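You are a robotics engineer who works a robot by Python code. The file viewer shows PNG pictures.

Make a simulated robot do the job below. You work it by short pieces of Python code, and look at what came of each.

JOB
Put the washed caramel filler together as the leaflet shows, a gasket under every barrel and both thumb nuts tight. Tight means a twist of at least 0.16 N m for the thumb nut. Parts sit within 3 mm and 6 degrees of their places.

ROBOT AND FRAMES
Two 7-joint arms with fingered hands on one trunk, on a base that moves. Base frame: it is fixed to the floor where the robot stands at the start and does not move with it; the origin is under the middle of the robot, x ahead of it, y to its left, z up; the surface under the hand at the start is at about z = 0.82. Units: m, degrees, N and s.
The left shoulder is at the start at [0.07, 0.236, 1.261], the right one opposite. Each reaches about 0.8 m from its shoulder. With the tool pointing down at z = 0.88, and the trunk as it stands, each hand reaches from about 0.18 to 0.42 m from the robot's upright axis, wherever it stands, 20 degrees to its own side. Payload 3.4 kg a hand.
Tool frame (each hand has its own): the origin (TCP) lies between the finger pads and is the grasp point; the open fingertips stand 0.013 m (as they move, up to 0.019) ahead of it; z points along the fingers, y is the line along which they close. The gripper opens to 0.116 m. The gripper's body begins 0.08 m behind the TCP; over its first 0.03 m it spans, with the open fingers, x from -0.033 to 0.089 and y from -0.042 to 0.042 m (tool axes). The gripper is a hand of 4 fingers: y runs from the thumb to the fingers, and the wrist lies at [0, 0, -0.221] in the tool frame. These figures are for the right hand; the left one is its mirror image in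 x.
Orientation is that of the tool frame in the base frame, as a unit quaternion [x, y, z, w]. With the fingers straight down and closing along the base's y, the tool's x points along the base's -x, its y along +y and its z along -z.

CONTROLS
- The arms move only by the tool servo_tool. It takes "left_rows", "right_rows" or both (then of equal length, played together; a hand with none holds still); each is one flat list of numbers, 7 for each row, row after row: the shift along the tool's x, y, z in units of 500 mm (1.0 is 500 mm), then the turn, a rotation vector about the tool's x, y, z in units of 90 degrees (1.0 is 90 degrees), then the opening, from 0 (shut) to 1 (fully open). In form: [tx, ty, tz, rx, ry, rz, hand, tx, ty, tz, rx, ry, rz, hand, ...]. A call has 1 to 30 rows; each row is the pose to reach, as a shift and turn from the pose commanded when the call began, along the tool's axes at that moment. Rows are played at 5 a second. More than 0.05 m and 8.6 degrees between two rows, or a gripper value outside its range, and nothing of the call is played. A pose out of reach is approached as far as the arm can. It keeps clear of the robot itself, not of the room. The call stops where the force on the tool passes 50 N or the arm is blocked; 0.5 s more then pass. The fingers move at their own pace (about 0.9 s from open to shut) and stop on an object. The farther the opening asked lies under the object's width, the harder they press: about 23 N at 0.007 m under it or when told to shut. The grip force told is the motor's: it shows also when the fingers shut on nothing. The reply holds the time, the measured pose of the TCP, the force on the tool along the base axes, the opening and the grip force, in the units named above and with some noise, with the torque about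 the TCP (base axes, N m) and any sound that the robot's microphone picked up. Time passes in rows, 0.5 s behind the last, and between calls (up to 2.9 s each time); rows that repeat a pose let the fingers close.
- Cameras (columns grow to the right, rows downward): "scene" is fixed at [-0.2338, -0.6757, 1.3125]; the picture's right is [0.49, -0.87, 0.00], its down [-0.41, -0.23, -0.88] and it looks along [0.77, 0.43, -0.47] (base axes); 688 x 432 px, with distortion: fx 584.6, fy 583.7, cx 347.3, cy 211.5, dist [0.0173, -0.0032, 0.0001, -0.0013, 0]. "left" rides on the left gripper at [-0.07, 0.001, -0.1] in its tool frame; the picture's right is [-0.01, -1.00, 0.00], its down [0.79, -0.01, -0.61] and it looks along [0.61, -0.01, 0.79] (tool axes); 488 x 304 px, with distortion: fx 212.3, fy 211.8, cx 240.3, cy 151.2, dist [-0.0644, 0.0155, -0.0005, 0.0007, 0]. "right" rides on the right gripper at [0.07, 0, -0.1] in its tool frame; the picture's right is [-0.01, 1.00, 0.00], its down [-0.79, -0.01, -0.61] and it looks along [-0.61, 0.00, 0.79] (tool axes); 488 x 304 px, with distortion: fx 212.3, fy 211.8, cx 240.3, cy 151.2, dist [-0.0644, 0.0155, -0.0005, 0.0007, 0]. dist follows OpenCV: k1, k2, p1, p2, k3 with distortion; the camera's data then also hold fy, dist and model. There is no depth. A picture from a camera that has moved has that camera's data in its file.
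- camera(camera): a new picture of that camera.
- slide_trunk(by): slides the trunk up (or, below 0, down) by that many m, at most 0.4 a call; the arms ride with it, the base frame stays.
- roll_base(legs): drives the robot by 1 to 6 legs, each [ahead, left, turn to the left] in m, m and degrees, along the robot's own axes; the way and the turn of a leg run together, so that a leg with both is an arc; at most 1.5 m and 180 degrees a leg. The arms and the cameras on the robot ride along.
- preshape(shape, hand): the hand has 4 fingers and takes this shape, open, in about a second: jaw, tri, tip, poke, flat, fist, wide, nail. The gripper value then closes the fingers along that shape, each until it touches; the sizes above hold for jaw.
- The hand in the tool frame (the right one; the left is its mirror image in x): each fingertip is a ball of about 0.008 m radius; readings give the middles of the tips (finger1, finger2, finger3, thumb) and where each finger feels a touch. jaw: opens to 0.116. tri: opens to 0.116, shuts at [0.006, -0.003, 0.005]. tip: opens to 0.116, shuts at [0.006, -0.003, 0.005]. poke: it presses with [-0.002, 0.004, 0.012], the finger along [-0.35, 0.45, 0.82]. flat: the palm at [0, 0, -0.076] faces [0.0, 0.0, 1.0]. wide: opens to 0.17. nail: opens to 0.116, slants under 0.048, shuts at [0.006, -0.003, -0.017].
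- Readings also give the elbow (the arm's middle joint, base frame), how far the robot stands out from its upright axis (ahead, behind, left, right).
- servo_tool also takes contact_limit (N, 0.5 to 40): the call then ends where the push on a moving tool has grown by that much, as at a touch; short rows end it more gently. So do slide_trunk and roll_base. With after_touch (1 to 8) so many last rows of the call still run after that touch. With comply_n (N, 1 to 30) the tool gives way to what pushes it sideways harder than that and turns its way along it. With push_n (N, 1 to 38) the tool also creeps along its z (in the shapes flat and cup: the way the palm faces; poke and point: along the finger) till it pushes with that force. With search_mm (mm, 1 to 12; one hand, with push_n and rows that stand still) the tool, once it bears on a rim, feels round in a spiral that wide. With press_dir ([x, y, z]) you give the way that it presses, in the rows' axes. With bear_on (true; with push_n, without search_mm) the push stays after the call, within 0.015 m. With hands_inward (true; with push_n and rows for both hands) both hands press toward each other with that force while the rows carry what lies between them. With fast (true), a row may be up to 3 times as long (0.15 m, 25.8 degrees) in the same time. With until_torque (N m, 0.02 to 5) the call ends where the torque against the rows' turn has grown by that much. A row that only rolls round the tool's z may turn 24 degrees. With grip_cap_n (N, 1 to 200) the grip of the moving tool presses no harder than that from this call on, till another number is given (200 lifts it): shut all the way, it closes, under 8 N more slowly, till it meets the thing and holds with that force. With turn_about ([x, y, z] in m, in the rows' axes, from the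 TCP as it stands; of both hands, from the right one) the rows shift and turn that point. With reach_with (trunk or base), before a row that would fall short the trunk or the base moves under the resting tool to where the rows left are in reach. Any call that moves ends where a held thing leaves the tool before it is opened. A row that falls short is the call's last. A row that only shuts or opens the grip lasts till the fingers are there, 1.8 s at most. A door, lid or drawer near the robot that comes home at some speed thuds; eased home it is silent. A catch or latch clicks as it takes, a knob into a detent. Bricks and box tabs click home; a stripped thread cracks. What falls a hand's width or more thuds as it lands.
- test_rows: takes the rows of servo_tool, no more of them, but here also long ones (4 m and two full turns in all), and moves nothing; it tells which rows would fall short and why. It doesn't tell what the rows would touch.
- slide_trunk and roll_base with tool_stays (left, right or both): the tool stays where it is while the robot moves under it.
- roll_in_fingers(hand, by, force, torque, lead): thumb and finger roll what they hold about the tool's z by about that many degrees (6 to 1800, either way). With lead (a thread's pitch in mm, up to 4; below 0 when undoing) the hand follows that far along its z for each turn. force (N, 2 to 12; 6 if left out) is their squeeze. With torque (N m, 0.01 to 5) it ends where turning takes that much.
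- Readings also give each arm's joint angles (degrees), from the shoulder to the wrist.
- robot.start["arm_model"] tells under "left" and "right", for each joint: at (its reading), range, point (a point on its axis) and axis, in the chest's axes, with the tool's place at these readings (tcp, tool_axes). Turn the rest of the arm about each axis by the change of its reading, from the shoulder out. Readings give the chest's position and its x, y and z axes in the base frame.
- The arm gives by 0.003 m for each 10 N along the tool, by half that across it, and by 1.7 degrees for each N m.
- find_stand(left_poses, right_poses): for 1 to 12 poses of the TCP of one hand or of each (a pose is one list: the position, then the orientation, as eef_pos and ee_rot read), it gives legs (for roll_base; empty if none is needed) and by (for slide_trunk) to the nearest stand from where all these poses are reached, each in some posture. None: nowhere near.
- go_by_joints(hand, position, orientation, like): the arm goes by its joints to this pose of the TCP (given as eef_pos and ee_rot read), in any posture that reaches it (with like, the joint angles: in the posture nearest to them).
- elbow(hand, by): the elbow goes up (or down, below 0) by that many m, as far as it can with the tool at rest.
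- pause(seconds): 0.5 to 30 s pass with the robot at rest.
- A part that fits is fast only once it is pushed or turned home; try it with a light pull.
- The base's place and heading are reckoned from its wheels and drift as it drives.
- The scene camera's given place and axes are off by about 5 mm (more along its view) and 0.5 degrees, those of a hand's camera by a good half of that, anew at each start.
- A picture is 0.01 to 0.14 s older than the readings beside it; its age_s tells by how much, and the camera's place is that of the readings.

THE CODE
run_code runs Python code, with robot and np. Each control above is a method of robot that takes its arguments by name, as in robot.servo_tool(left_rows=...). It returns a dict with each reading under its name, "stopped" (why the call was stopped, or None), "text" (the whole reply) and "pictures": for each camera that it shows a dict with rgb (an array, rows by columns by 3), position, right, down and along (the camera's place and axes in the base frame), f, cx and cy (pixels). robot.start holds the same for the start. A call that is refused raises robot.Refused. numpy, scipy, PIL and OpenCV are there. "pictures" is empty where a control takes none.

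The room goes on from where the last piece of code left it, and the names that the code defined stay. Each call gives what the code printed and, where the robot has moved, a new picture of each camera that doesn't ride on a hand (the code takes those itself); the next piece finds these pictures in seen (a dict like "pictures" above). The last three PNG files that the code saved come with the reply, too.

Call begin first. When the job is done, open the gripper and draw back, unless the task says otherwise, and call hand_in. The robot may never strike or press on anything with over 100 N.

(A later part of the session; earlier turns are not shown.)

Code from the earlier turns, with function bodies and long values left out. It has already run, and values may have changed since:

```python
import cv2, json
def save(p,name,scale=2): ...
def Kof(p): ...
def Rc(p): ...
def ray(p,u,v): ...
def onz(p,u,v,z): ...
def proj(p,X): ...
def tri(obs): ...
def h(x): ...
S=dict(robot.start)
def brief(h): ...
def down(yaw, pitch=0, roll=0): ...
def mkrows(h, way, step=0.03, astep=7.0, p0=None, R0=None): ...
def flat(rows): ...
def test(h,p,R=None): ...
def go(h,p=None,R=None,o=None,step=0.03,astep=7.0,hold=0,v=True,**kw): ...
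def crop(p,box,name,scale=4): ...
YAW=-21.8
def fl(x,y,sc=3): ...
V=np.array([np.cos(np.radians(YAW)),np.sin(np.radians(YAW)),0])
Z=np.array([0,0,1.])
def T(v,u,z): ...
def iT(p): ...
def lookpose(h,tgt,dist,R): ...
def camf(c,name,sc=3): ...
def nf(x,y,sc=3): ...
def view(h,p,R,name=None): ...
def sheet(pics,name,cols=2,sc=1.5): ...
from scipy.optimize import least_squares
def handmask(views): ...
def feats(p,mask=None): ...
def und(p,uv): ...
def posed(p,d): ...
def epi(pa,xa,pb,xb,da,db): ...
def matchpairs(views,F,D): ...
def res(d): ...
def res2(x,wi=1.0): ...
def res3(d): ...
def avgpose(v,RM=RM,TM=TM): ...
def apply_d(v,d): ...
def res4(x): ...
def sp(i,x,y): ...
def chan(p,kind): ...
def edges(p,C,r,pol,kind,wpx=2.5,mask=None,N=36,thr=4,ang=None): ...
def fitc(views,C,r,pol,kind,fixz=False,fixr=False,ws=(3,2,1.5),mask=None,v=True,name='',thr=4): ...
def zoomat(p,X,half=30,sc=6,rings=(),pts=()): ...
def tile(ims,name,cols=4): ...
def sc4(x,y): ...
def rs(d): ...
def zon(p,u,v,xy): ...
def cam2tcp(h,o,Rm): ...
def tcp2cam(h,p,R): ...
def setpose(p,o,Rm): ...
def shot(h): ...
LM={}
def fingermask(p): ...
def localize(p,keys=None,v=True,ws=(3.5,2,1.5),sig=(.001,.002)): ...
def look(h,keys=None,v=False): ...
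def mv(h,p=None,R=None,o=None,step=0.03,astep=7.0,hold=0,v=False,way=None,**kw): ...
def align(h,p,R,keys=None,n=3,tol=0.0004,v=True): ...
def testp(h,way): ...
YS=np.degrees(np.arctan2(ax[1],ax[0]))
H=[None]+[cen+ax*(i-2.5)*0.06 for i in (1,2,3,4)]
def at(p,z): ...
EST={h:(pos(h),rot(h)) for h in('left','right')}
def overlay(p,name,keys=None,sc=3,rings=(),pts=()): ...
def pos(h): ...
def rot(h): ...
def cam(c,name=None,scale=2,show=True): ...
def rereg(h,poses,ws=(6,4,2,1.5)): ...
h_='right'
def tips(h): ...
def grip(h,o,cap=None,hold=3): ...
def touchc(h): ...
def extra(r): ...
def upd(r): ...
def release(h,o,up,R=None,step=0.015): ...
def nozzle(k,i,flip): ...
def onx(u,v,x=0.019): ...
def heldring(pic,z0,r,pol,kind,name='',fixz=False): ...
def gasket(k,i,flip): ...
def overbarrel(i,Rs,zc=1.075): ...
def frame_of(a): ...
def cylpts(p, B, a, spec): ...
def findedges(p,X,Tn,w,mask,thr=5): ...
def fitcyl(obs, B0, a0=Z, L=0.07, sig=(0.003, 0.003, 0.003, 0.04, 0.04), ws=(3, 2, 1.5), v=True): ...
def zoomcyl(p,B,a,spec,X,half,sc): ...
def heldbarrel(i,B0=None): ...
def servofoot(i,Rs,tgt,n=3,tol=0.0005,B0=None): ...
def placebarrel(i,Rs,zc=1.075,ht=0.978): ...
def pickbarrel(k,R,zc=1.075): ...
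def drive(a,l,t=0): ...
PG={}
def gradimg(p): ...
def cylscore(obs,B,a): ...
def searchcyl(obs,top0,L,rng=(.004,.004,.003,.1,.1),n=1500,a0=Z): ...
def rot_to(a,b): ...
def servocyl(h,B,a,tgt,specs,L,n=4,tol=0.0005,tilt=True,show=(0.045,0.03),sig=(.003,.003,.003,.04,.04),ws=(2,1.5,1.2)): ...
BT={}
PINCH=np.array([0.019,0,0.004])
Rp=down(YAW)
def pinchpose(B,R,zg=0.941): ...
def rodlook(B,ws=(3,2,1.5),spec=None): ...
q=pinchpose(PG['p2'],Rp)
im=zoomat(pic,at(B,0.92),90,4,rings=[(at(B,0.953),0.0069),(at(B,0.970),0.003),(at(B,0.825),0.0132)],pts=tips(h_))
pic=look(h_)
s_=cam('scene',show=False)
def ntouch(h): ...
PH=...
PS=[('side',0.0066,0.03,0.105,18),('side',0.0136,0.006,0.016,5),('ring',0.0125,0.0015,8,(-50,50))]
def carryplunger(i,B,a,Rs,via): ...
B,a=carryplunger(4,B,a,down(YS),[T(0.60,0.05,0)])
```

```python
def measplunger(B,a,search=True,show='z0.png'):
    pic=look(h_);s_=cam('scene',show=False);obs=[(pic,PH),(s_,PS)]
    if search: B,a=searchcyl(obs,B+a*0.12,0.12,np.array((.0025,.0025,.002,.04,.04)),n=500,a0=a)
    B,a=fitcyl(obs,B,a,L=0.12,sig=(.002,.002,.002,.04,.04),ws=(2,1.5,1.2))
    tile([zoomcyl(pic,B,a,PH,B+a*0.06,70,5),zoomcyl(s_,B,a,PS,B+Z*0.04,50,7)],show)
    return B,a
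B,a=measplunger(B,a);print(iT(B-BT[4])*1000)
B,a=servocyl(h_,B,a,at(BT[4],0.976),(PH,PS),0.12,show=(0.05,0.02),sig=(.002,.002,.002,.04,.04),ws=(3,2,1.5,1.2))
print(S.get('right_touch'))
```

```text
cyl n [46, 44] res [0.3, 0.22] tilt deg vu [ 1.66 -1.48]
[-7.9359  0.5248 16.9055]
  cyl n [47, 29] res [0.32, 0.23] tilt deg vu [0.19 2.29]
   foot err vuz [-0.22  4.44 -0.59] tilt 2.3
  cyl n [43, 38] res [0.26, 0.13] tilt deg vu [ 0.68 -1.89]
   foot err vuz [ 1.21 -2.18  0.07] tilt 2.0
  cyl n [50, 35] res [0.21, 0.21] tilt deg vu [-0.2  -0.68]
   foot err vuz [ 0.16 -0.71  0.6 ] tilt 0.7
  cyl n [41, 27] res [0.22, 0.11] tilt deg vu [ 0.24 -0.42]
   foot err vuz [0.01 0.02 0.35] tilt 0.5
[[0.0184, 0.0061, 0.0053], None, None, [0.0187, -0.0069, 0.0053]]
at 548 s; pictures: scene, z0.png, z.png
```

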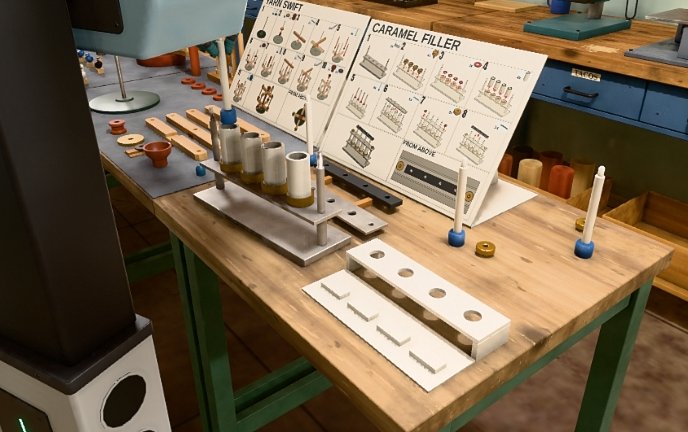

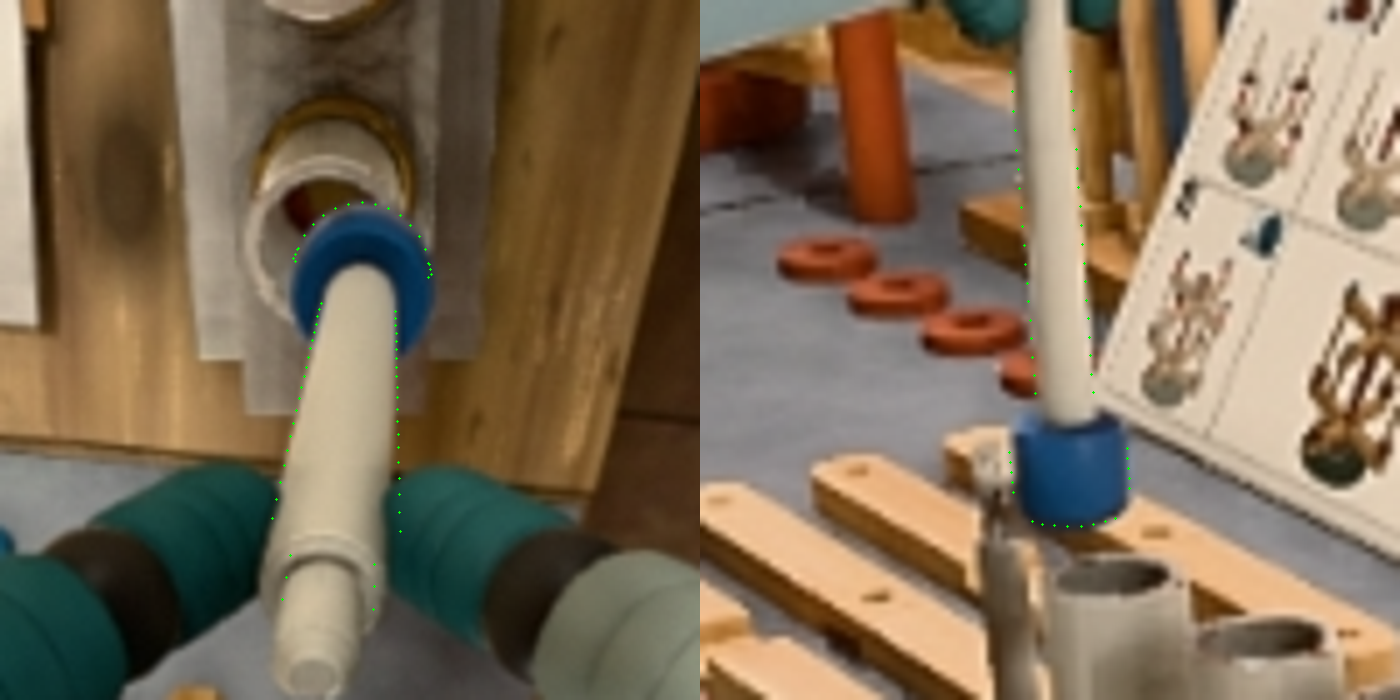

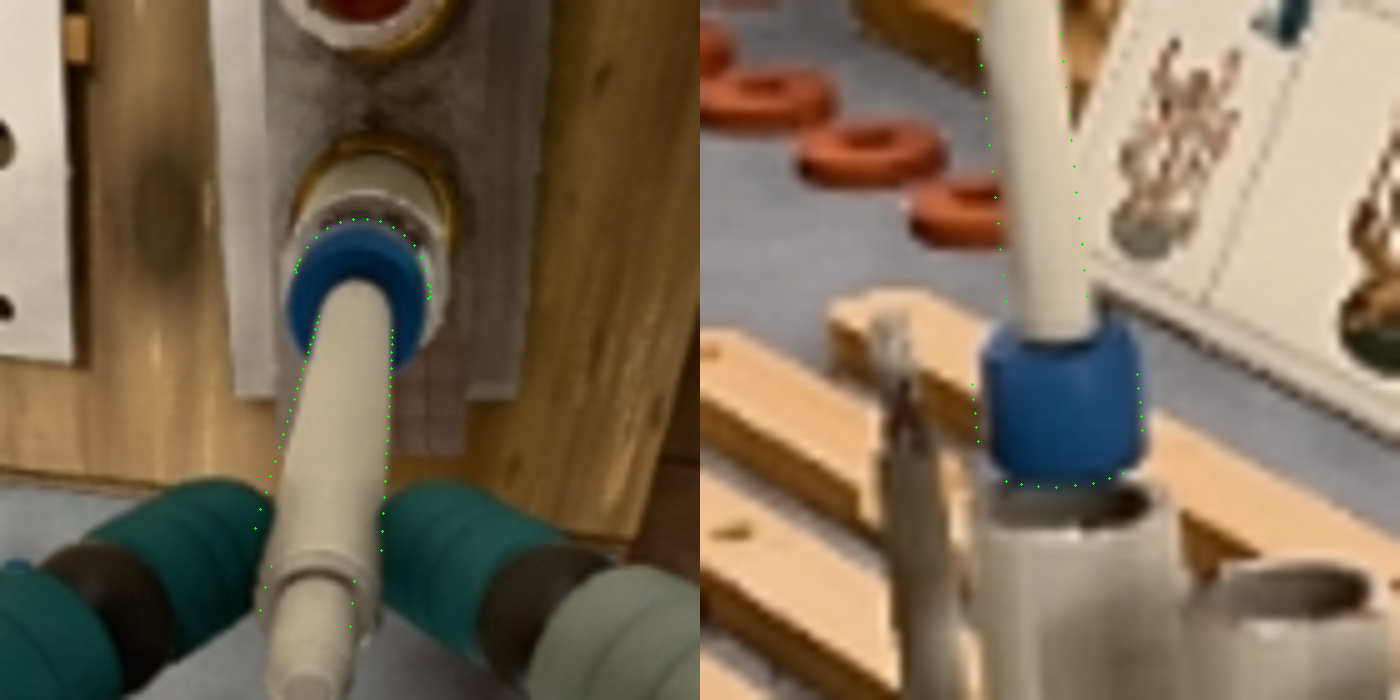

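```python
p0,R0=EST[h_];p0=p0.copy()
mv(h_,p0-V*0.0005-Z*0.025,R0,step=0.002,contact_limit=2,v=True);print(S.get('right_touch'))
pic=look(h_);s_=cam('scene',show=False);print((EST[h_][0]-p0)*1000)
tile([zoomat(pic,at(BT[4],1.0),70,5),zoomat(s_,at(BT[4],1.0),50,7)],'z.png')
```

```text
right t 551.3 p [ 0.498  -0.0288  1.0764] yaw 73.4 z [ 0.0307 -0.0345 -0.9989] F [0.2, 0.5, 0.0] M [0.0, 0.0, 0.02] w 0.0077 ff 6.3 stop None
   elbow [0.4914, -0.3185, 1.3609] joints [97.0, -7.7, -102.5, 90.3, 95.4, -78.7, -66.9]
[[0.0188, 0.0055, 0.0059], None, None, [0.0188, -0.007, 0.0049]]
[ -0.0055  -0.7059 -23.0987]
at 551 s; pictures: scene, z.png
```

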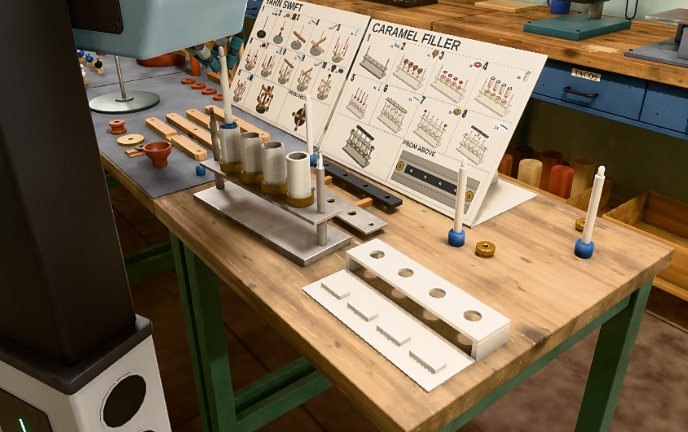

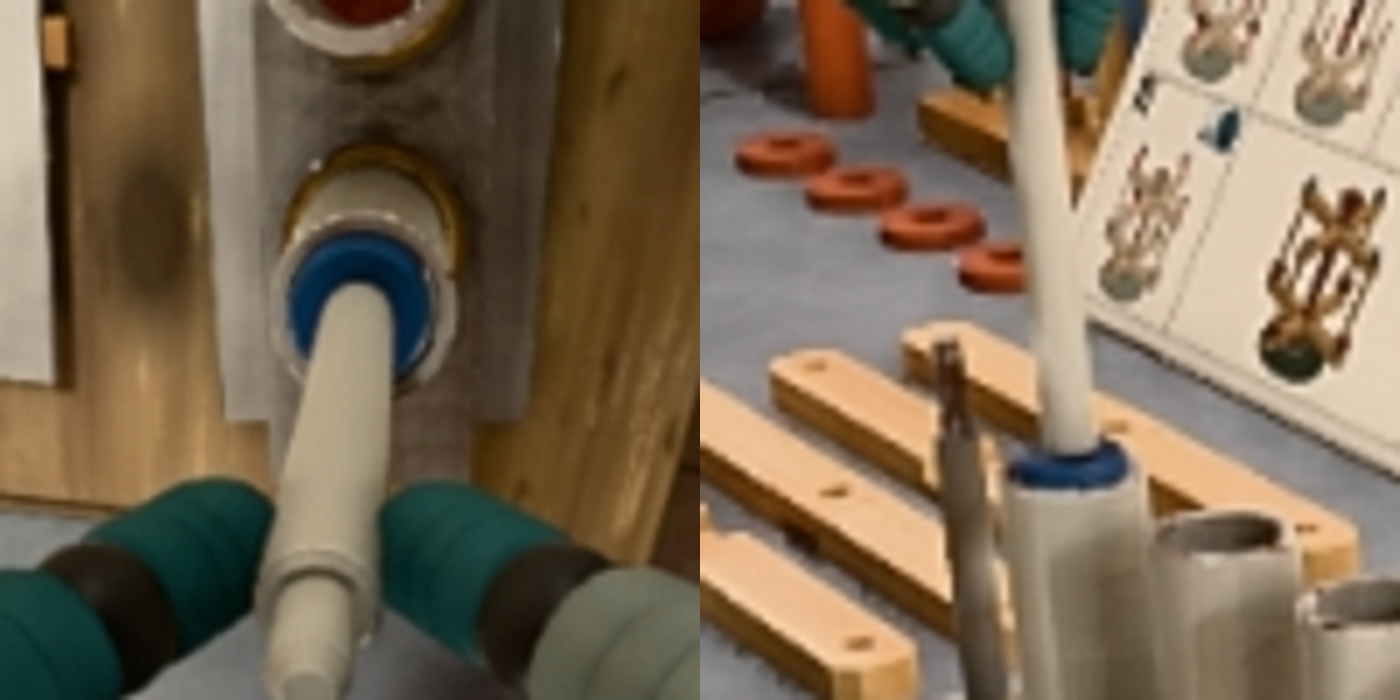

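```python
def sinkplunger(i):
    pic=look(h_);p0,R0=EST[h_]
    t=np.array([x for x in S['right_touch'] if x is not None]).mean(0); t=np.array([t[0]*0.5+0.0095,t[1],0.0045])
    tg=at(BT[i],1.012)-R0.apply(t)
    mv(h_,way=[(at(tg,p0[2]-0.01),R0,None),(at(tg,1.032),R0,None)],step=0.004,contact_limit=2.5)
    if not S['stopped']: mv(h_,tg,R0,step=0.002,contact_limit=2.5)
    brief(h_);print(S.get('right_touch'))
    pic=look(h_);z=(EST[h_][0]+EST[h_][1].apply(t))[2];print('pinch z',z)
    assert z<1.024
    mv(h_,o=0.14,hold=1);mv(h_,o=0.3,hold=1)
    p0,R0=EST[h_];mv(h_,at(p0,1.10),R0,step=0.015,hold=1)
    pic=look(h_);s_=cam('scene',show=False)
    RH=[('side',0.0066,0.075,0.128,14),('side',0.0041,0.135,0.144,3)]
    B,a=fitcyl([(pic,RH),(s_,RH)],at(BT[i],0.899),L=0.001,sig=(.0007,.0007,.0001,.02,.02),ws=(4,3,2,1.5))
    print('rod top off nominal',iT(B+a*0.14-H[i])*1000)
    tile([zoomcyl(pic,B,a,RH,B+a*0.11,70,5),zoomcyl(s_,B,a,RH,B+Z*0.09,50,7)],'z.png')
sinkplunger(4)
```

```text
>> stopped in row 8 (right hand): the force on the tool changed by as much as was asked; the commanded pose now lies on the row's line, as far along as the tool got
right t 556.2 p [ 0.4963 -0.0303  1.0222] yaw 73.4 z [ 0.0291 -0.0357 -0.9989] F [-0.2, 0.0, -0.1] M [-0.03, 0.03, 0.02] w 0.0074 ff 5.7 stop stopped in row 8 (right hand): the force on the tool changed by as much as was asked; the commanded pose now lies on the row's line, as far along as the tool got
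[[0.0189, 0.0068, 0.0054], None, None, [0.0183, -0.0057, 0.0053]]
pinch z 1.0178033317210795
  cyl n [32, 27] res [0.13, 0.17] tilt deg vu [ 0.26 -0.81]
rod top off nominal [  0.7696  -2.3463 147.2147]
at 560 s; pictures: scene, z.png
```

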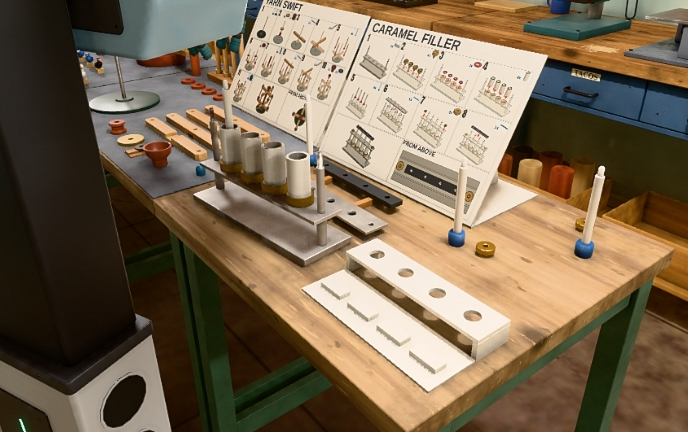

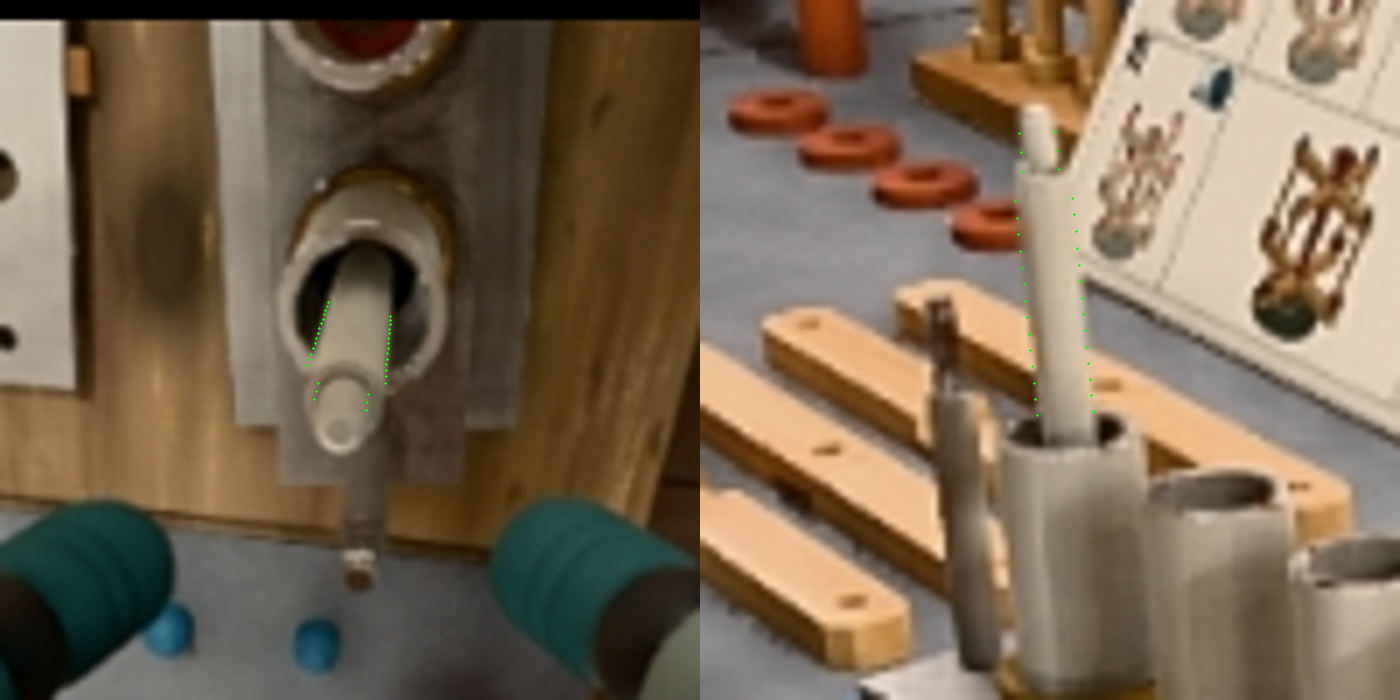

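```python
PH0=[('side',0.0066,0.035,0.128,20),('ring',0.0134,0.004,16,(-85,85)),('side',0.0136,0.007,0.016,3),('side',0.0041,0.135,0.144,3)]
def pickplunger(k,Rp,via=()):
    q=pinchpose(PG[k],Rp);p0,R0=EST[h_]
    mv(h_,way=[(at(p0,max(p0[2],1.10)),None,0.33)]+[(at(w,1.10),Rp,None) for w in via]+[(at(q,1.08),Rp,None),(at(q,0.995),Rp,None)],hold=1); assert not S['stopped']
    B,pic,s_=rodlook(PG[k],spec=PH0);print(iT(B-PG[k])*1000);assert np.linalg.norm(B-PG[k])<0.003
    q=pinchpose((B+PG[k])/2,Rp)
    align(h_,at(q,0.99),Rp,n=1,v=False)
    mv(h_,q,Rp,step=0.008,contact_limit=3); assert not S['stopped']
    for it in range(4):
        B,pic,s_=rodlook(PG[k],spec=PH0,ws=(2,1.5));e=pic['R'].inv().apply(at(B,0.941)-pic['tcp'])-PINCH;print('  rod-pinch',e*1000)
        if np.linalg.norm(e[:2])<0.0006: break
        mv(h_,pinchpose(B,Rp),Rp,hold=1)
    assert np.linalg.norm(e[:2])<0.0012
    grip(h_,0.17,6,hold=1);grip(h_,0.04,6);print(S.get('right_touch'));assert ntouch(h_)>=2
    mv(h_,EST[h_][0]+Z*0.008,Rp,step=0.002,hold=2);assert ntouch(h_)>=2
    pic=look(h_);s_=cam('scene',show=False)
    B,a=fitcyl([(pic,PH),(s_,PS)],B+Z*0.008,L=0.12,sig=(.002,.002,.002,.04,.04),ws=(4,3,2,1.5))
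    return B,a
B,a=pickplunger('p3',down(YAW),via=[T(0.62,-0.05,0),T(0.70,-0.33,0)])
B,a=carryplunger(3,B,a,down(YS),[T(0.68,-0.28,0),T(0.60,0.03,0)])
B,a=measplunger(B,a)
B,a=servocyl(h_,B,a,at(BT[3],0.976),(PH,PS),0.12,show=(0.05,0.02),sig=(.002,.002,.002,.04,.04),ws=(3,2,1.5,1.2),n=5)
```

```text
cyl n [58, 48] res [0.22, 0.19] tilt deg vu [0.05 0.13]
[ 0.3133  0.164  -0.0088]
  cyl n [63, 46] res [0.34, 0.29] tilt deg vu [0.07 0.16]
  rod-pinch [-0.1429  0.7465  0.6796]
  cyl n [61, 47] res [0.55, 0.23] tilt deg vu [0.06 0.16]
  rod-pinch [-0.0297 -0.0427  0.3   ]
  grip w 0.0191 ff 0.0 F [-0.4, 0.2, -0.2] tips [[19.4, 18.6, 5.8], [-19.0, 18.0, 5.3], [-19.3, -17.4, 4.1], [18.9, -17.7, 4.6]]
  grip w 0.0073 ff 5.8 F [0.0, 0.4, 0.2] tips [[19.1, 12.9, 4.6], [-18.2, 7.3, 2.2], [-18.7, -6.3, 2.4], [19.2, -10.8, 5.5]]
[[0.0196, 0.0066, 0.0045], None, None, [0.0197, -0.005, 0.0049]]
  cyl n [46, 48] res [0.31, 0.21] tilt deg vu [0.84 2.15]
right t 589.7 p [ 0.4775 -0.0848  1.111 ] yaw 72.9 z [-0.0048 -0.0036 -1.    ] F [-0.2, -0.4, 0.0] M [0.03, -0.03, -0.02] w 0.007 ff 5.1 stop None
   elbow [0.4881, -0.3818, 1.4125] joints [107.5, 4.9, -103.9, 107.4, 103.7, -73.6, -64.8]
[[0.021, 0.0064, 0.0053], None, None, [0.0199, -0.006, 0.0043]]
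  cyl n [41, 11] res [0.19, 0.43] tilt deg vu [0.11 2.11]
  foot-bore [-4.8465 -1.0033 17.266 ]
  cyl n [49, 23] res [0.31, 0.22] tilt deg vu [ 1.14 -0.62]
  cyl n [45, 37] res [0.33, 0.15] tilt deg vu [-0.67  1.28]
   foot err vuz [-0.39  4.61  0.15] tilt 1.5
  cyl n [49, 24] res [0.2, 0.34] tilt deg vu [-0.72 -1.53]
   foot err vuz [-0.41 -2.74  1.  ] tilt 1.7
  cyl n [44, 40] res [0.23, 0.27] tilt deg vu [ 0.37 -0.78]
   foot err vuz [ 0.17 -1.2   0.21] tilt 0.9
  cyl n [51, 34] res [0.26, 0.23] tilt deg vu [-0.41 -0.11]
   foot err vuz [-0.92  0.12  0.05] tilt 0.4
  cyl n [48, 37] res [0.28, 0.31] tilt deg vu [-0.56 -0.49]
   foot err vuz [-0.34  0.04  0.32] tilt 0.7
at 594 s; pictures: scene, z0.png, z.png
```

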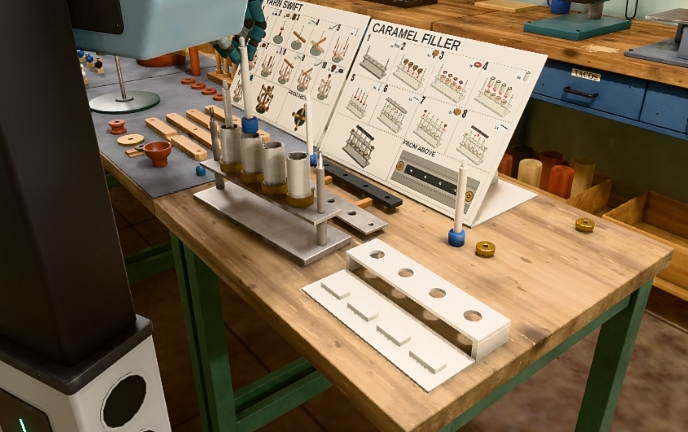

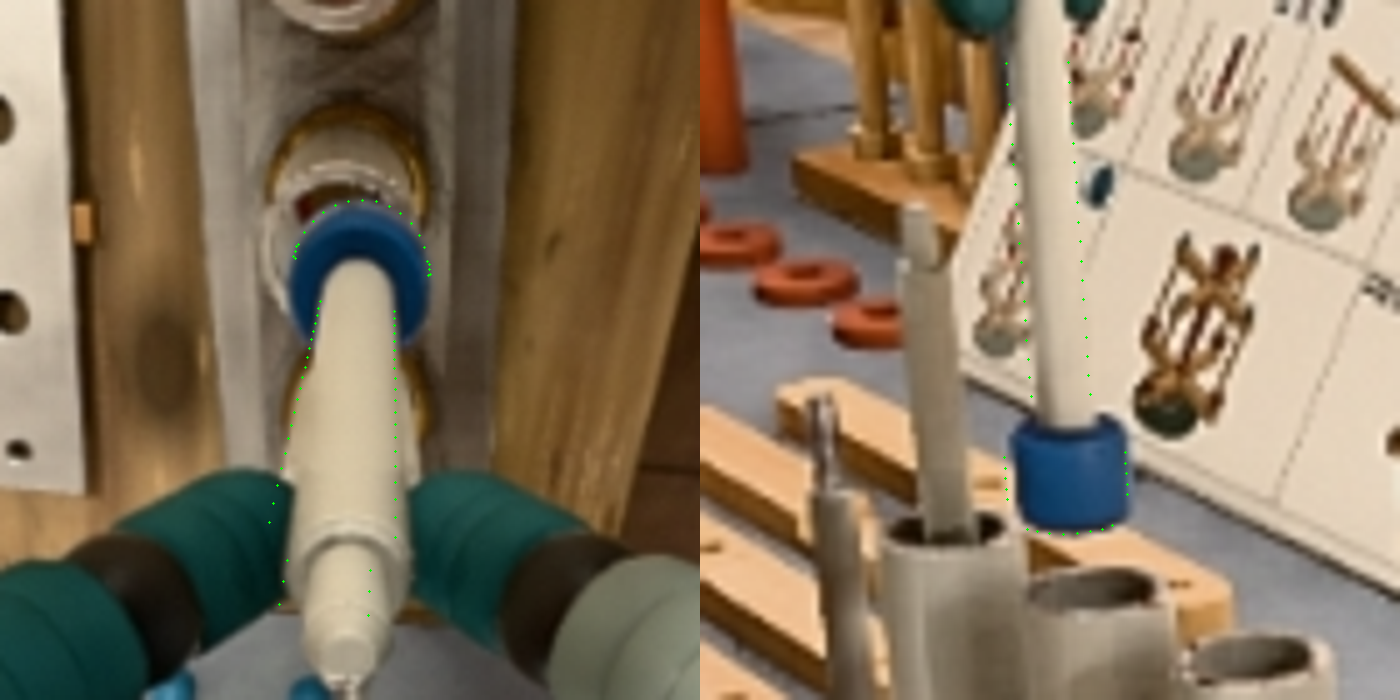

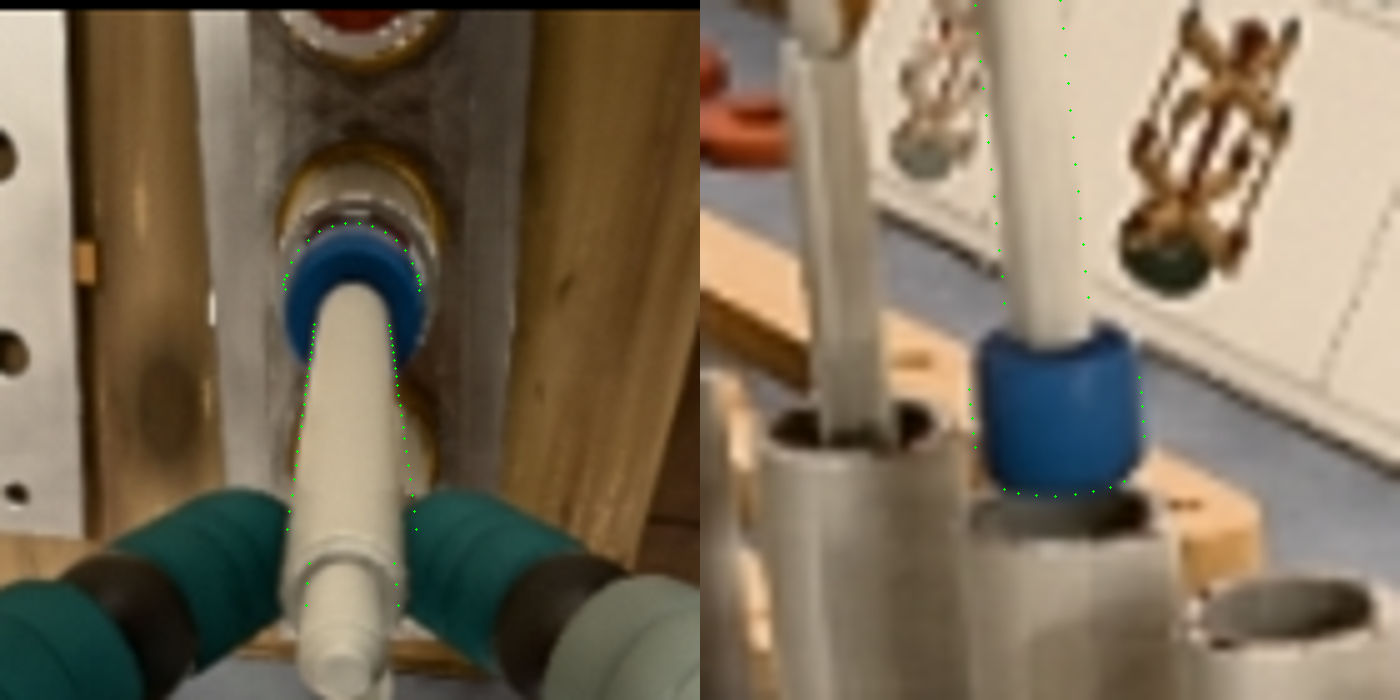

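```python
def enter(i):
    p0,R0=EST[h_];p0=p0.copy()
    mv(h_,p0+(BT[i]-B)*[1,1,0]-V*0.0003-Z*0.025,R0,step=0.002,contact_limit=2,v=True);print(S.get('right_touch'))
    pic=look(h_);s_=cam('scene',show=False)
    tile([zoomat(pic,at(BT[i],1.0),70,5),zoomat(s_,at(BT[i],1.0),50,7)],'z0.png')
    assert not S['stopped'] and ntouch(h_)>=2
    c=proj(s_,at(BT[i],0.985))[0];a_=s_['rgb'][int(c[1])-6:int(c[1])+1,int(c[0])-12:int(c[0])+12].astype(int);nb=((a_[...,2]-a_[...,0])>50).sum();print('blue above rim',nb);assert nb<10
enter(3);sinkplunger(3)
```

```text
right t 597.0 p [ 0.4822 -0.0845  1.0743] yaw 73.5 z [-0.0101 -0.03   -0.9995] F [0.1, -0.2, -0.1] M [0.03, 0.0, 0.01] w 0.007 ff 6.2 stop None
   elbow [0.494, -0.3668, 1.3922] joints [103.6, 2.3, -107.4, 104.4, 100.4, -72.3, -65.5]
[[0.0198, 0.0069, 0.0053], None, None, [0.0199, -0.0063, 0.005]]
blue above rim 0
  >> stopped in row 8 (right hand): the force on the tool changed by as much as was asked; the commanded pose now lies on the row's line, as far along as the tool got
right t 601.9 p [ 0.4816 -0.0884  1.0222] yaw 73.5 z [-0.0117 -0.0312 -0.9994] F [0.6, 0.3, 1.0] M [-0.02, 0.0, 0.02] w 0.007 ff 6.0 stop stopped in row 8 (right hand): the force on the tool changed by as much as was asked; the commanded pose now lies on the row's line, as far along as the tool got
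[[0.0196, 0.0059, 0.0052], None, None, [0.0204, -0.0062, 0.0051]]
pinch z 1.0184676251952276
  cyl n [31, 30] res [0.21, 0.26] tilt deg vu [-0.4 -1.1]
rod top off nominal [  0.5709  -2.6866 147.2011]
at 606 s; pictures: scene, z0.png, z.png
```

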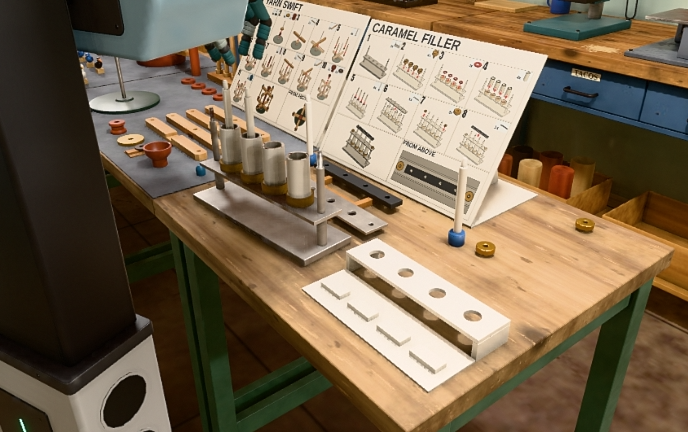

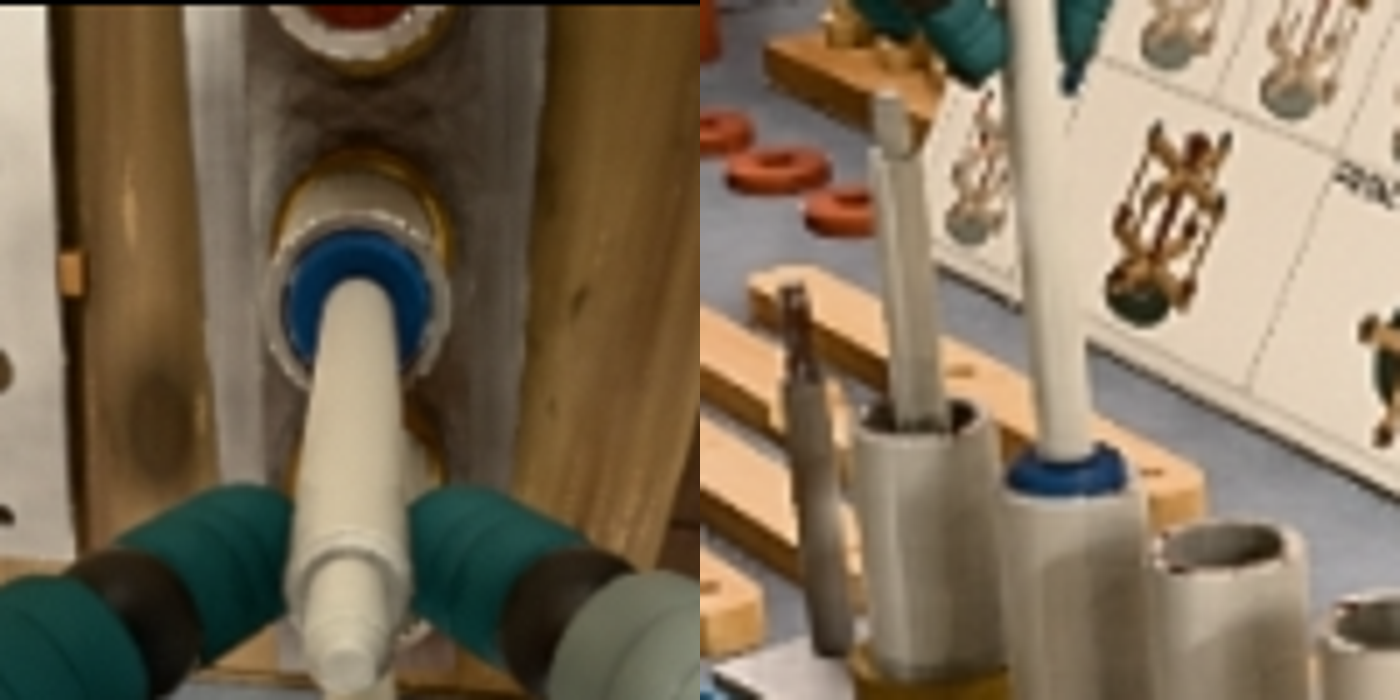

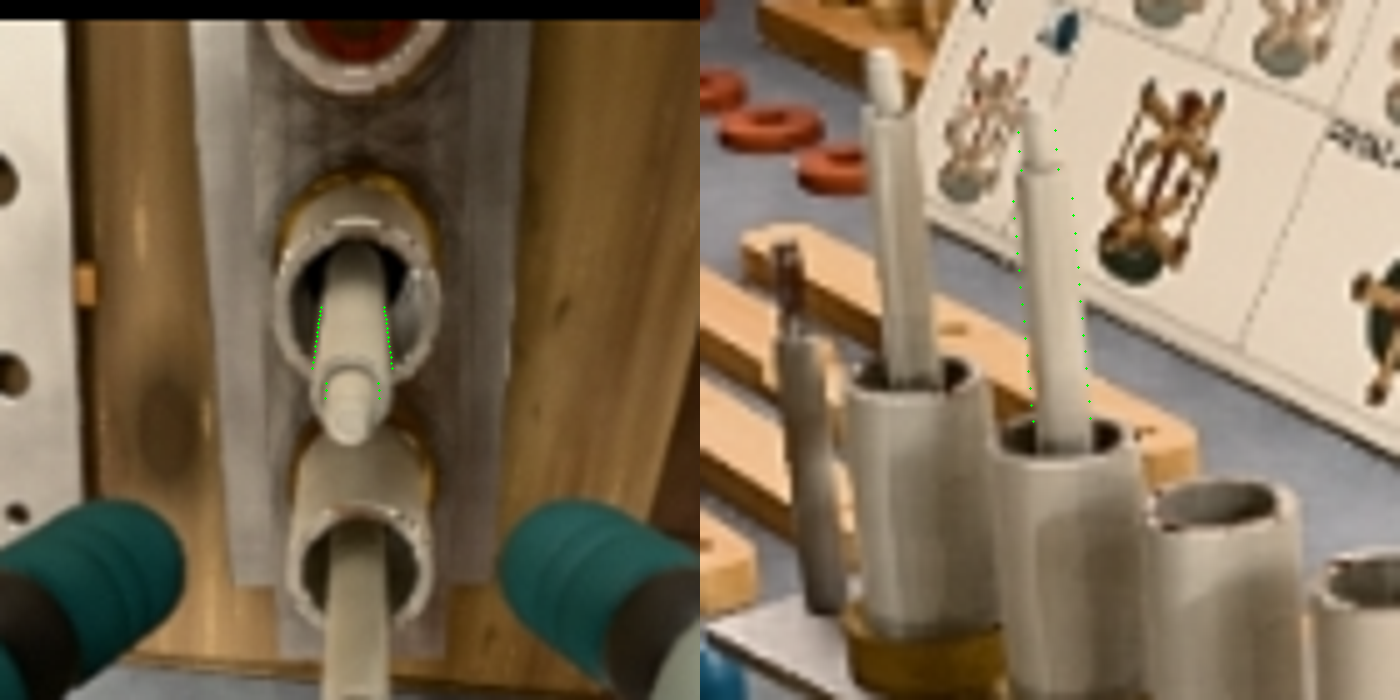

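```python
B,a=pickplunger('p1',down(YAW),via=[T(0.62,-0.05,0)])
B,a=carryplunger(2,B,a,down(YS),[T(0.60,-0.02,0)])
B,a=measplunger(B,a)
B,a=servocyl(h_,B,a,at(BT[2],0.976),(PH,PS),0.12,show=(0.05,0.02),sig=(.002,.002,.002,.04,.04),ws=(3,2,1.5,1.2),n=5)
```

```text
cyl n [51, 47] res [0.1, 0.29] tilt deg vu [0.   0.04]
[ 0.6951 -0.0958 -0.0251]
  cyl n [59, 48] res [0.26, 0.3] tilt deg vu [0.03 0.1 ]
  rod-pinch [-2.8113 -1.2519 -1.5693]
  cyl n [60, 54] res [0.22, 0.3] tilt deg vu [0.01 0.08]
  rod-pinch [ 0.6553  0.2746 -0.1145]
  cyl n [59, 47] res [0.17, 0.34] tilt deg vu [0.02 0.08]
  rod-pinch [0.0373 0.1908 0.7622]
  grip w 0.0192 ff 0.1 F [-0.2, -0.1, 0.1] tips [[19.5, 17.9, 3.8], [-18.5, 17.9, 4.0], [-19.1, -17.9, 3.9], [19.2, -16.9, 5.9]]
  grip w 0.008 ff 6.0 F [-0.7, 0.8, 0.7] tips [[19.0, 12.8, 5.1], [-18.7, 6.2, 1.6], [-19.1, -5.7, 1.7], [19.7, -11.7, 5.7]]
[[0.0184, 0.0068, 0.0047], None, None, [0.0184, -0.0056, 0.0051]]
  cyl n [45, 52] res [0.11, 0.19] tilt deg vu [-0.11  0.31]
right t 629.9 p [ 0.4609 -0.1418  1.1115] yaw 73.5 z [ 0.  0. -1.] F [0.4, -0.1, 0.1] M [-0.02, 0.01, 0.02] w 0.0074 ff 6.1 stop None
   elbow [0.4886, -0.4409, 1.3928] joints [103.2, 17.8, -100.7, 121.1, 97.4, -77.9, -62.3]
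[[0.0177, 0.0073, 0.0056], None, None, [0.0192, -0.0065, 0.0055]]
  cyl n [37, 38] res [0.19, 0.28] tilt deg vu [ 0.48 -0.91]
  foot-bore [-3.7834  0.4808 16.5105]
  cyl n [48, 35] res [0.26, 0.21] tilt deg vu [-0.43 -2.37]
  cyl n [43, 31] res [0.28, 0.12] tilt deg vu [0.62 1.7 ]
   foot err vuz [0.47 2.08 0.68] tilt 1.8
  cyl n [44, 29] res [0.38, 0.16] tilt deg vu [0.42 0.83]
   foot err vuz [ 0.82  2.17 -0.39] tilt 0.9
  cyl n [50, 24] res [0.23, 0.16] tilt deg vu [ 0.18 -0.56]
   foot err vuz [ 0.19 -2.47 -0.58] tilt 0.6
  cyl n [47, 22] res [0.31, 0.18] tilt deg vu [-0.32  2.25]
   foot err vuz [-2.03  2.65  0.83] tilt 2.3
  cyl n [51, 23] res [0.42, 0.29] tilt deg vu [ 0.72 -2.09]
   foot err vuz [ 1.19 -2.12 -0.03] tilt 2.2
at 634 s; pictures: scene, z0.png, z.png
```

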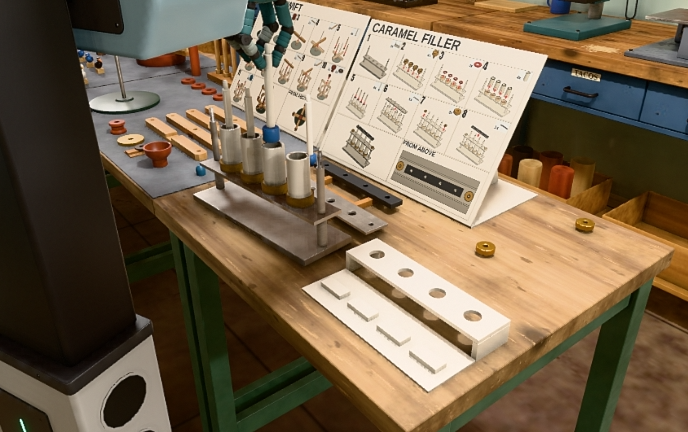

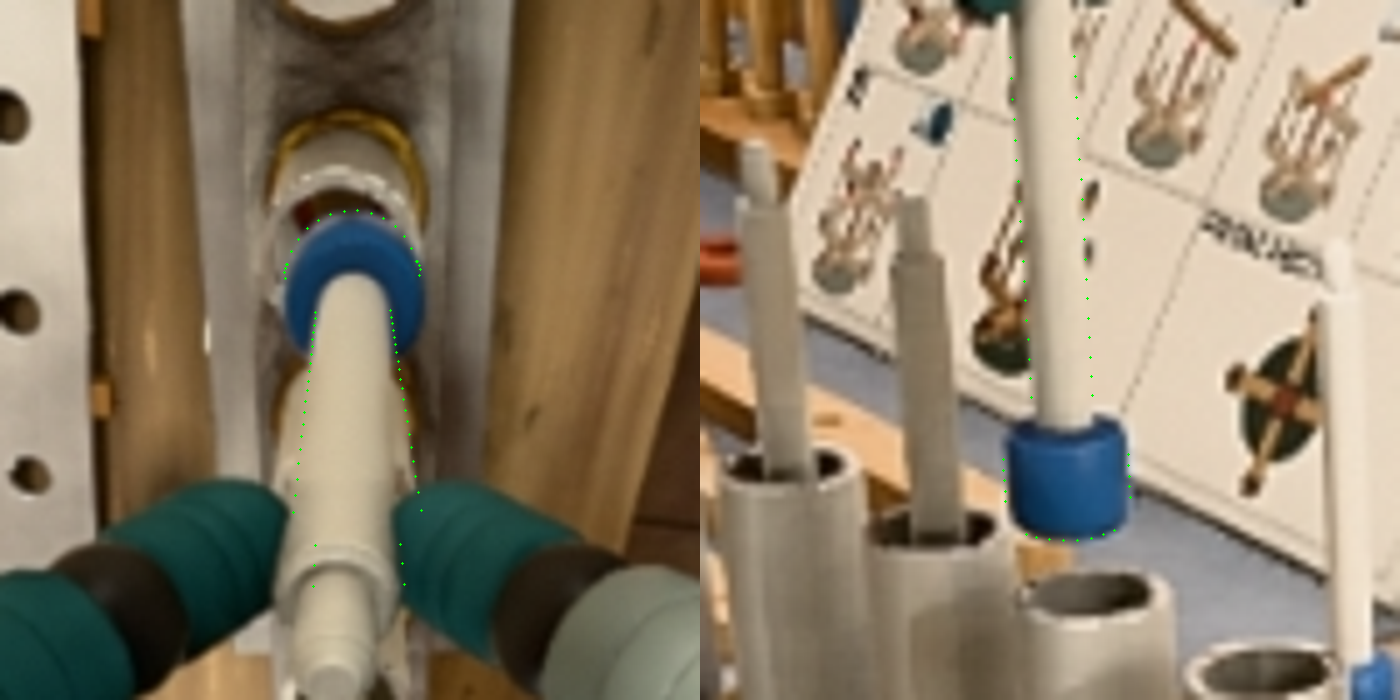

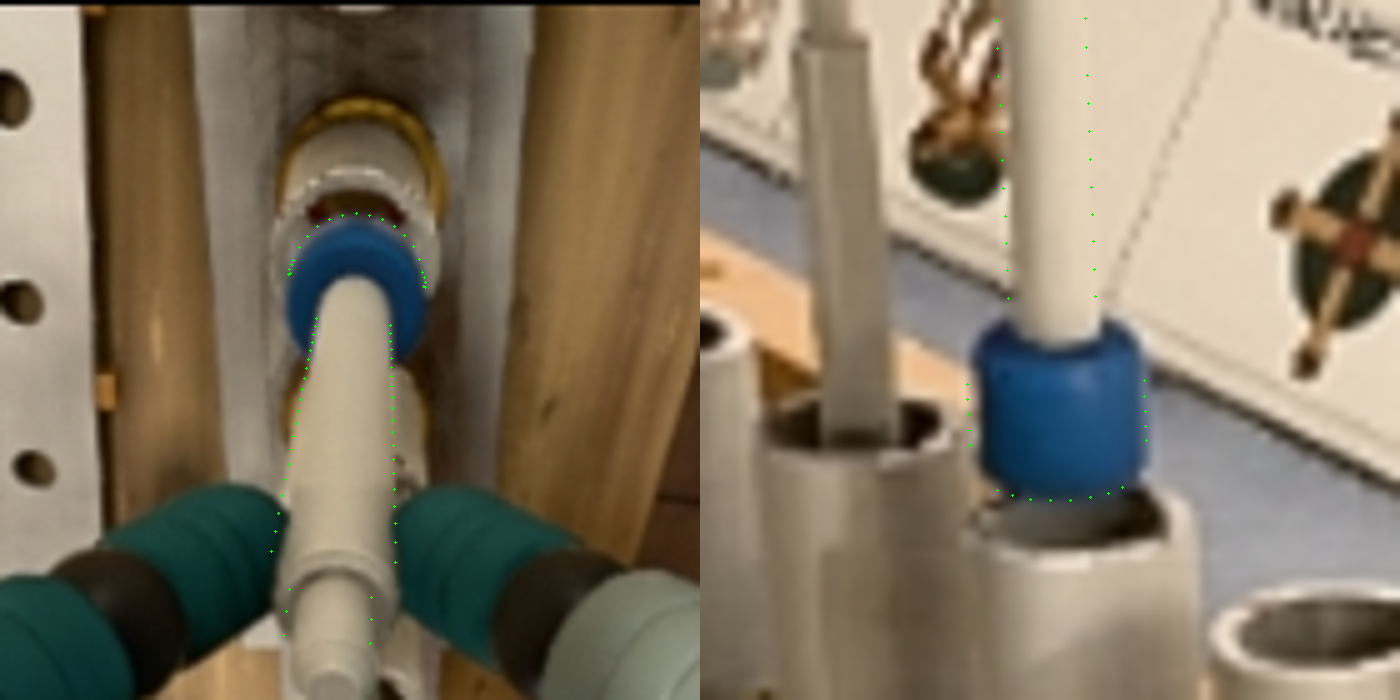

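```python
th_=np.linspace(0,2*np.pi,60,endpoint=False)
HEAD=np.vstack([np.c_[r*np.cos(th_),r*np.sin(th_),s+0*th_] for r,s in((0.0105,0),(0.0132,0.003),(0.0132,0.019),(0.0105,0.022))])
def blobext(p,X,half):
    c=proj(p,X)[0];x0,y0=int(c[0])-half,int(c[1])-half
    a=cv2.resize(p['rgb'][y0:y0+2*half,x0:x0+2*half].astype(np.float32),None,fx=8,fy=8,interpolation=cv2.INTER_CUBIC)
    m=(((a[...,2]-a[...,0])>28)&((a[...,2]-a[...,1])>8)).astype(np.uint8)
    n_,lab,st,ce=cv2.connectedComponentsWithStats(m);j=1+np.argmax(st[1:,4]);x,y,w,hh=st[j,:4]
    return np.array([x0+x/8-.5,x0+(x+w)/8-.5,y0+y/8-.5,y0+(y+hh)/8-.5])
def headpos(B,show='z.png'):
    pic=look(h_);s_=cam('scene',show=False)
    eh=blobext(pic,B+Z*0.011,24);es=blobext(s_,B+Z*0.011,13)
    def rs(x):
        o=[]
        for p,e,w in((pic,eh,1),(s_,es,0.8)):
            uv=proj(p,x+HEAD);m=np.array([uv[:,0].min(),uv[:,0].max(),uv[:,1].min(),uv[:,1].max()]);g=((e[1]-e[0])-(m[1]-m[0]))/2
            o.append(w*((m[0]+m[1])-(e[0]+e[1]))/2)
            o.append(w*(m[2]-g-e[2]) if p is pic else w*((m[2]+m[3])-(e[2]+e[3]))/2)
        return np.array(o)
    o=least_squares(rs,B,x_scale=.001);print('   head res',np.round(o.fun,2))
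    tile([zoomat(pic,o.x+Z*0.011,35,10,rings=[(o.x+Z*.003,.0132),(o.x+Z*.019,.0132)]),zoomat(s_,o.x+Z*0.011,25,14,rings=[(o.x+Z*.003,.0132),(o.x+Z*.019,.0132)])],show)
    return o.x
def servohead(i,B,n=5,tol=0.0006):
    for k in range(n+1):
        B=headpos(B);e=at(BT[i],0.976)-B;print('   head err vuz',np.round(iT(e)*1000,2))
        if (np.linalg.norm(e[:2])<tol and abs(e[2])<0.002) or k==n: break
        e=e*(1 if np.linalg.norm(e)>0.002 else 0.8)
        p0,R0=EST[h_];mv(h_,p0+e,R0,step=0.003,hold=3,contact_limit=2);B=B+e
    return B
B=servohead(2,B)
```

```text
head res [-0.32 -0.26 -0.84 -0.08]
   head err vuz [ 0.92 -2.94  0.55]
   head res [-0.29 -0.24 -0.76 -0.08]
   head err vuz [ 0.12 -0.09  0.03]
at 635 s; pictures: scene, z.png
```

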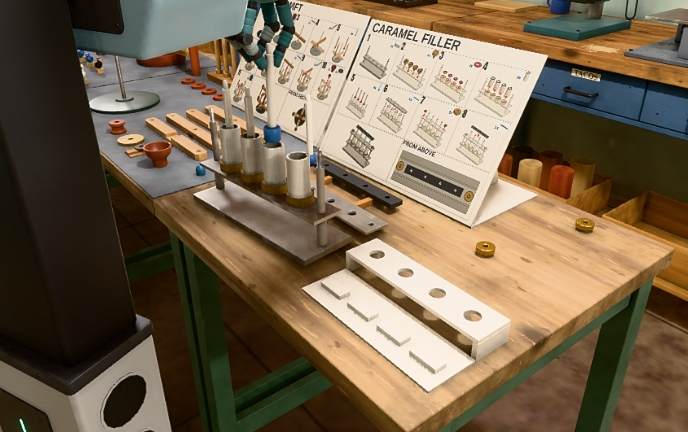

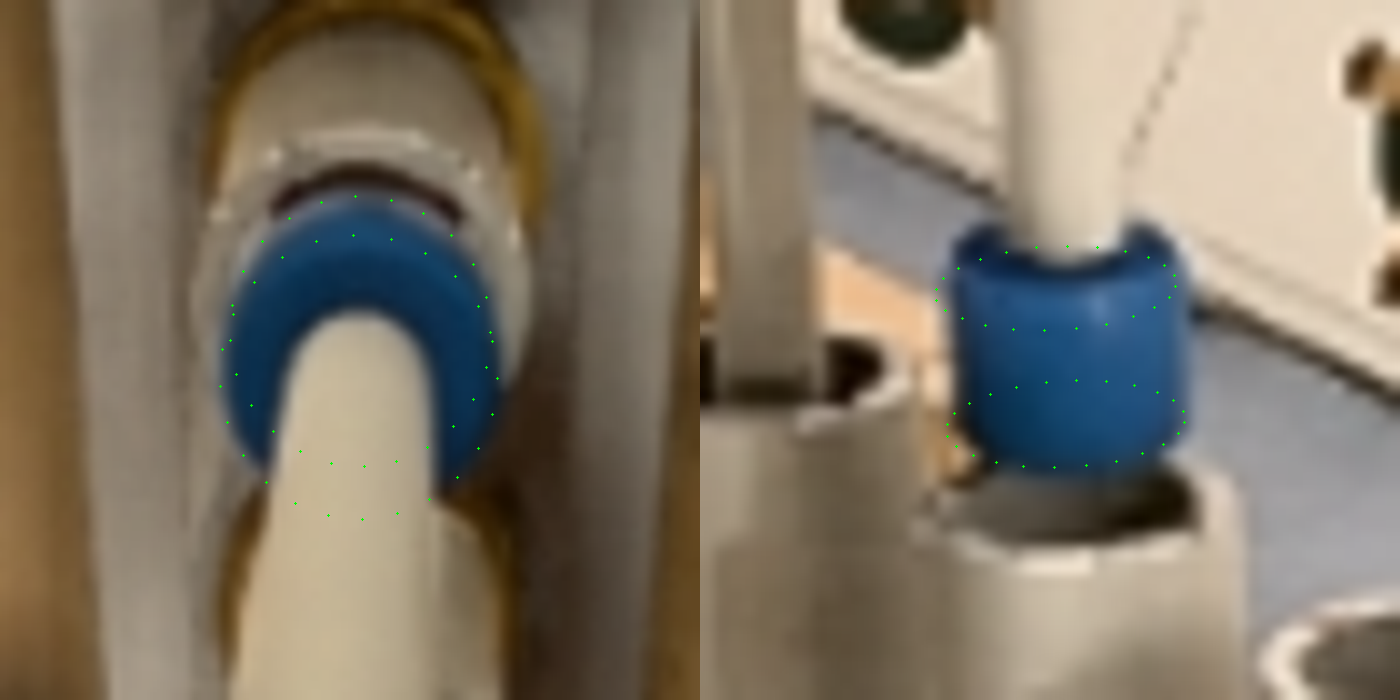

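```python
enter(2);sinkplunger(2)
```

```text
right t 638.4 p [ 0.4638 -0.1488  1.0755] yaw 73.5 z [ 0.0161  0.0319 -0.9994] F [0.9, -0.2, -0.9] M [0.01, 0.02, 0.03] w 0.0074 ff 6.3 stop None
   elbow [0.4878, -0.4468, 1.3771] joints [100.6, 19.2, -105.6, 123.2, 90.4, -72.9, -61.0]
[[0.0198, 0.0078, 0.0054], None, None, [0.0187, -0.0063, 0.0046]]
blue above rim 0
  >> stopped in row 6 (right hand): the force on the tool changed by as much as was asked; the commanded pose now lies on the row's line, as far along as the tool got
right t 643.0 p [ 0.4629 -0.1442  1.0237] yaw 73.5 z [ 0.0161  0.0319 -0.9994] F [1.2, 0.5, -0.3] M [0.01, 0.0, -0.01] w 0.0074 ff 5.6 stop stopped in row 6 (right hand): the force on the tool changed by as much as was asked; the commanded pose now lies on the row's line, as far along as the tool got
[[0.0188, 0.0066, 0.0055], None, None, [0.0188, -0.0056, 0.0053]]
pinch z 1.0196197885610276
  cyl n [31, 23] res [0.28, 0.19] tilt deg vu [-0.48 -0.07]
rod top off nominal [ -0.5998   1.0913 147.2252]
at 647 s; pictures: scene, z0.png, z.png
```

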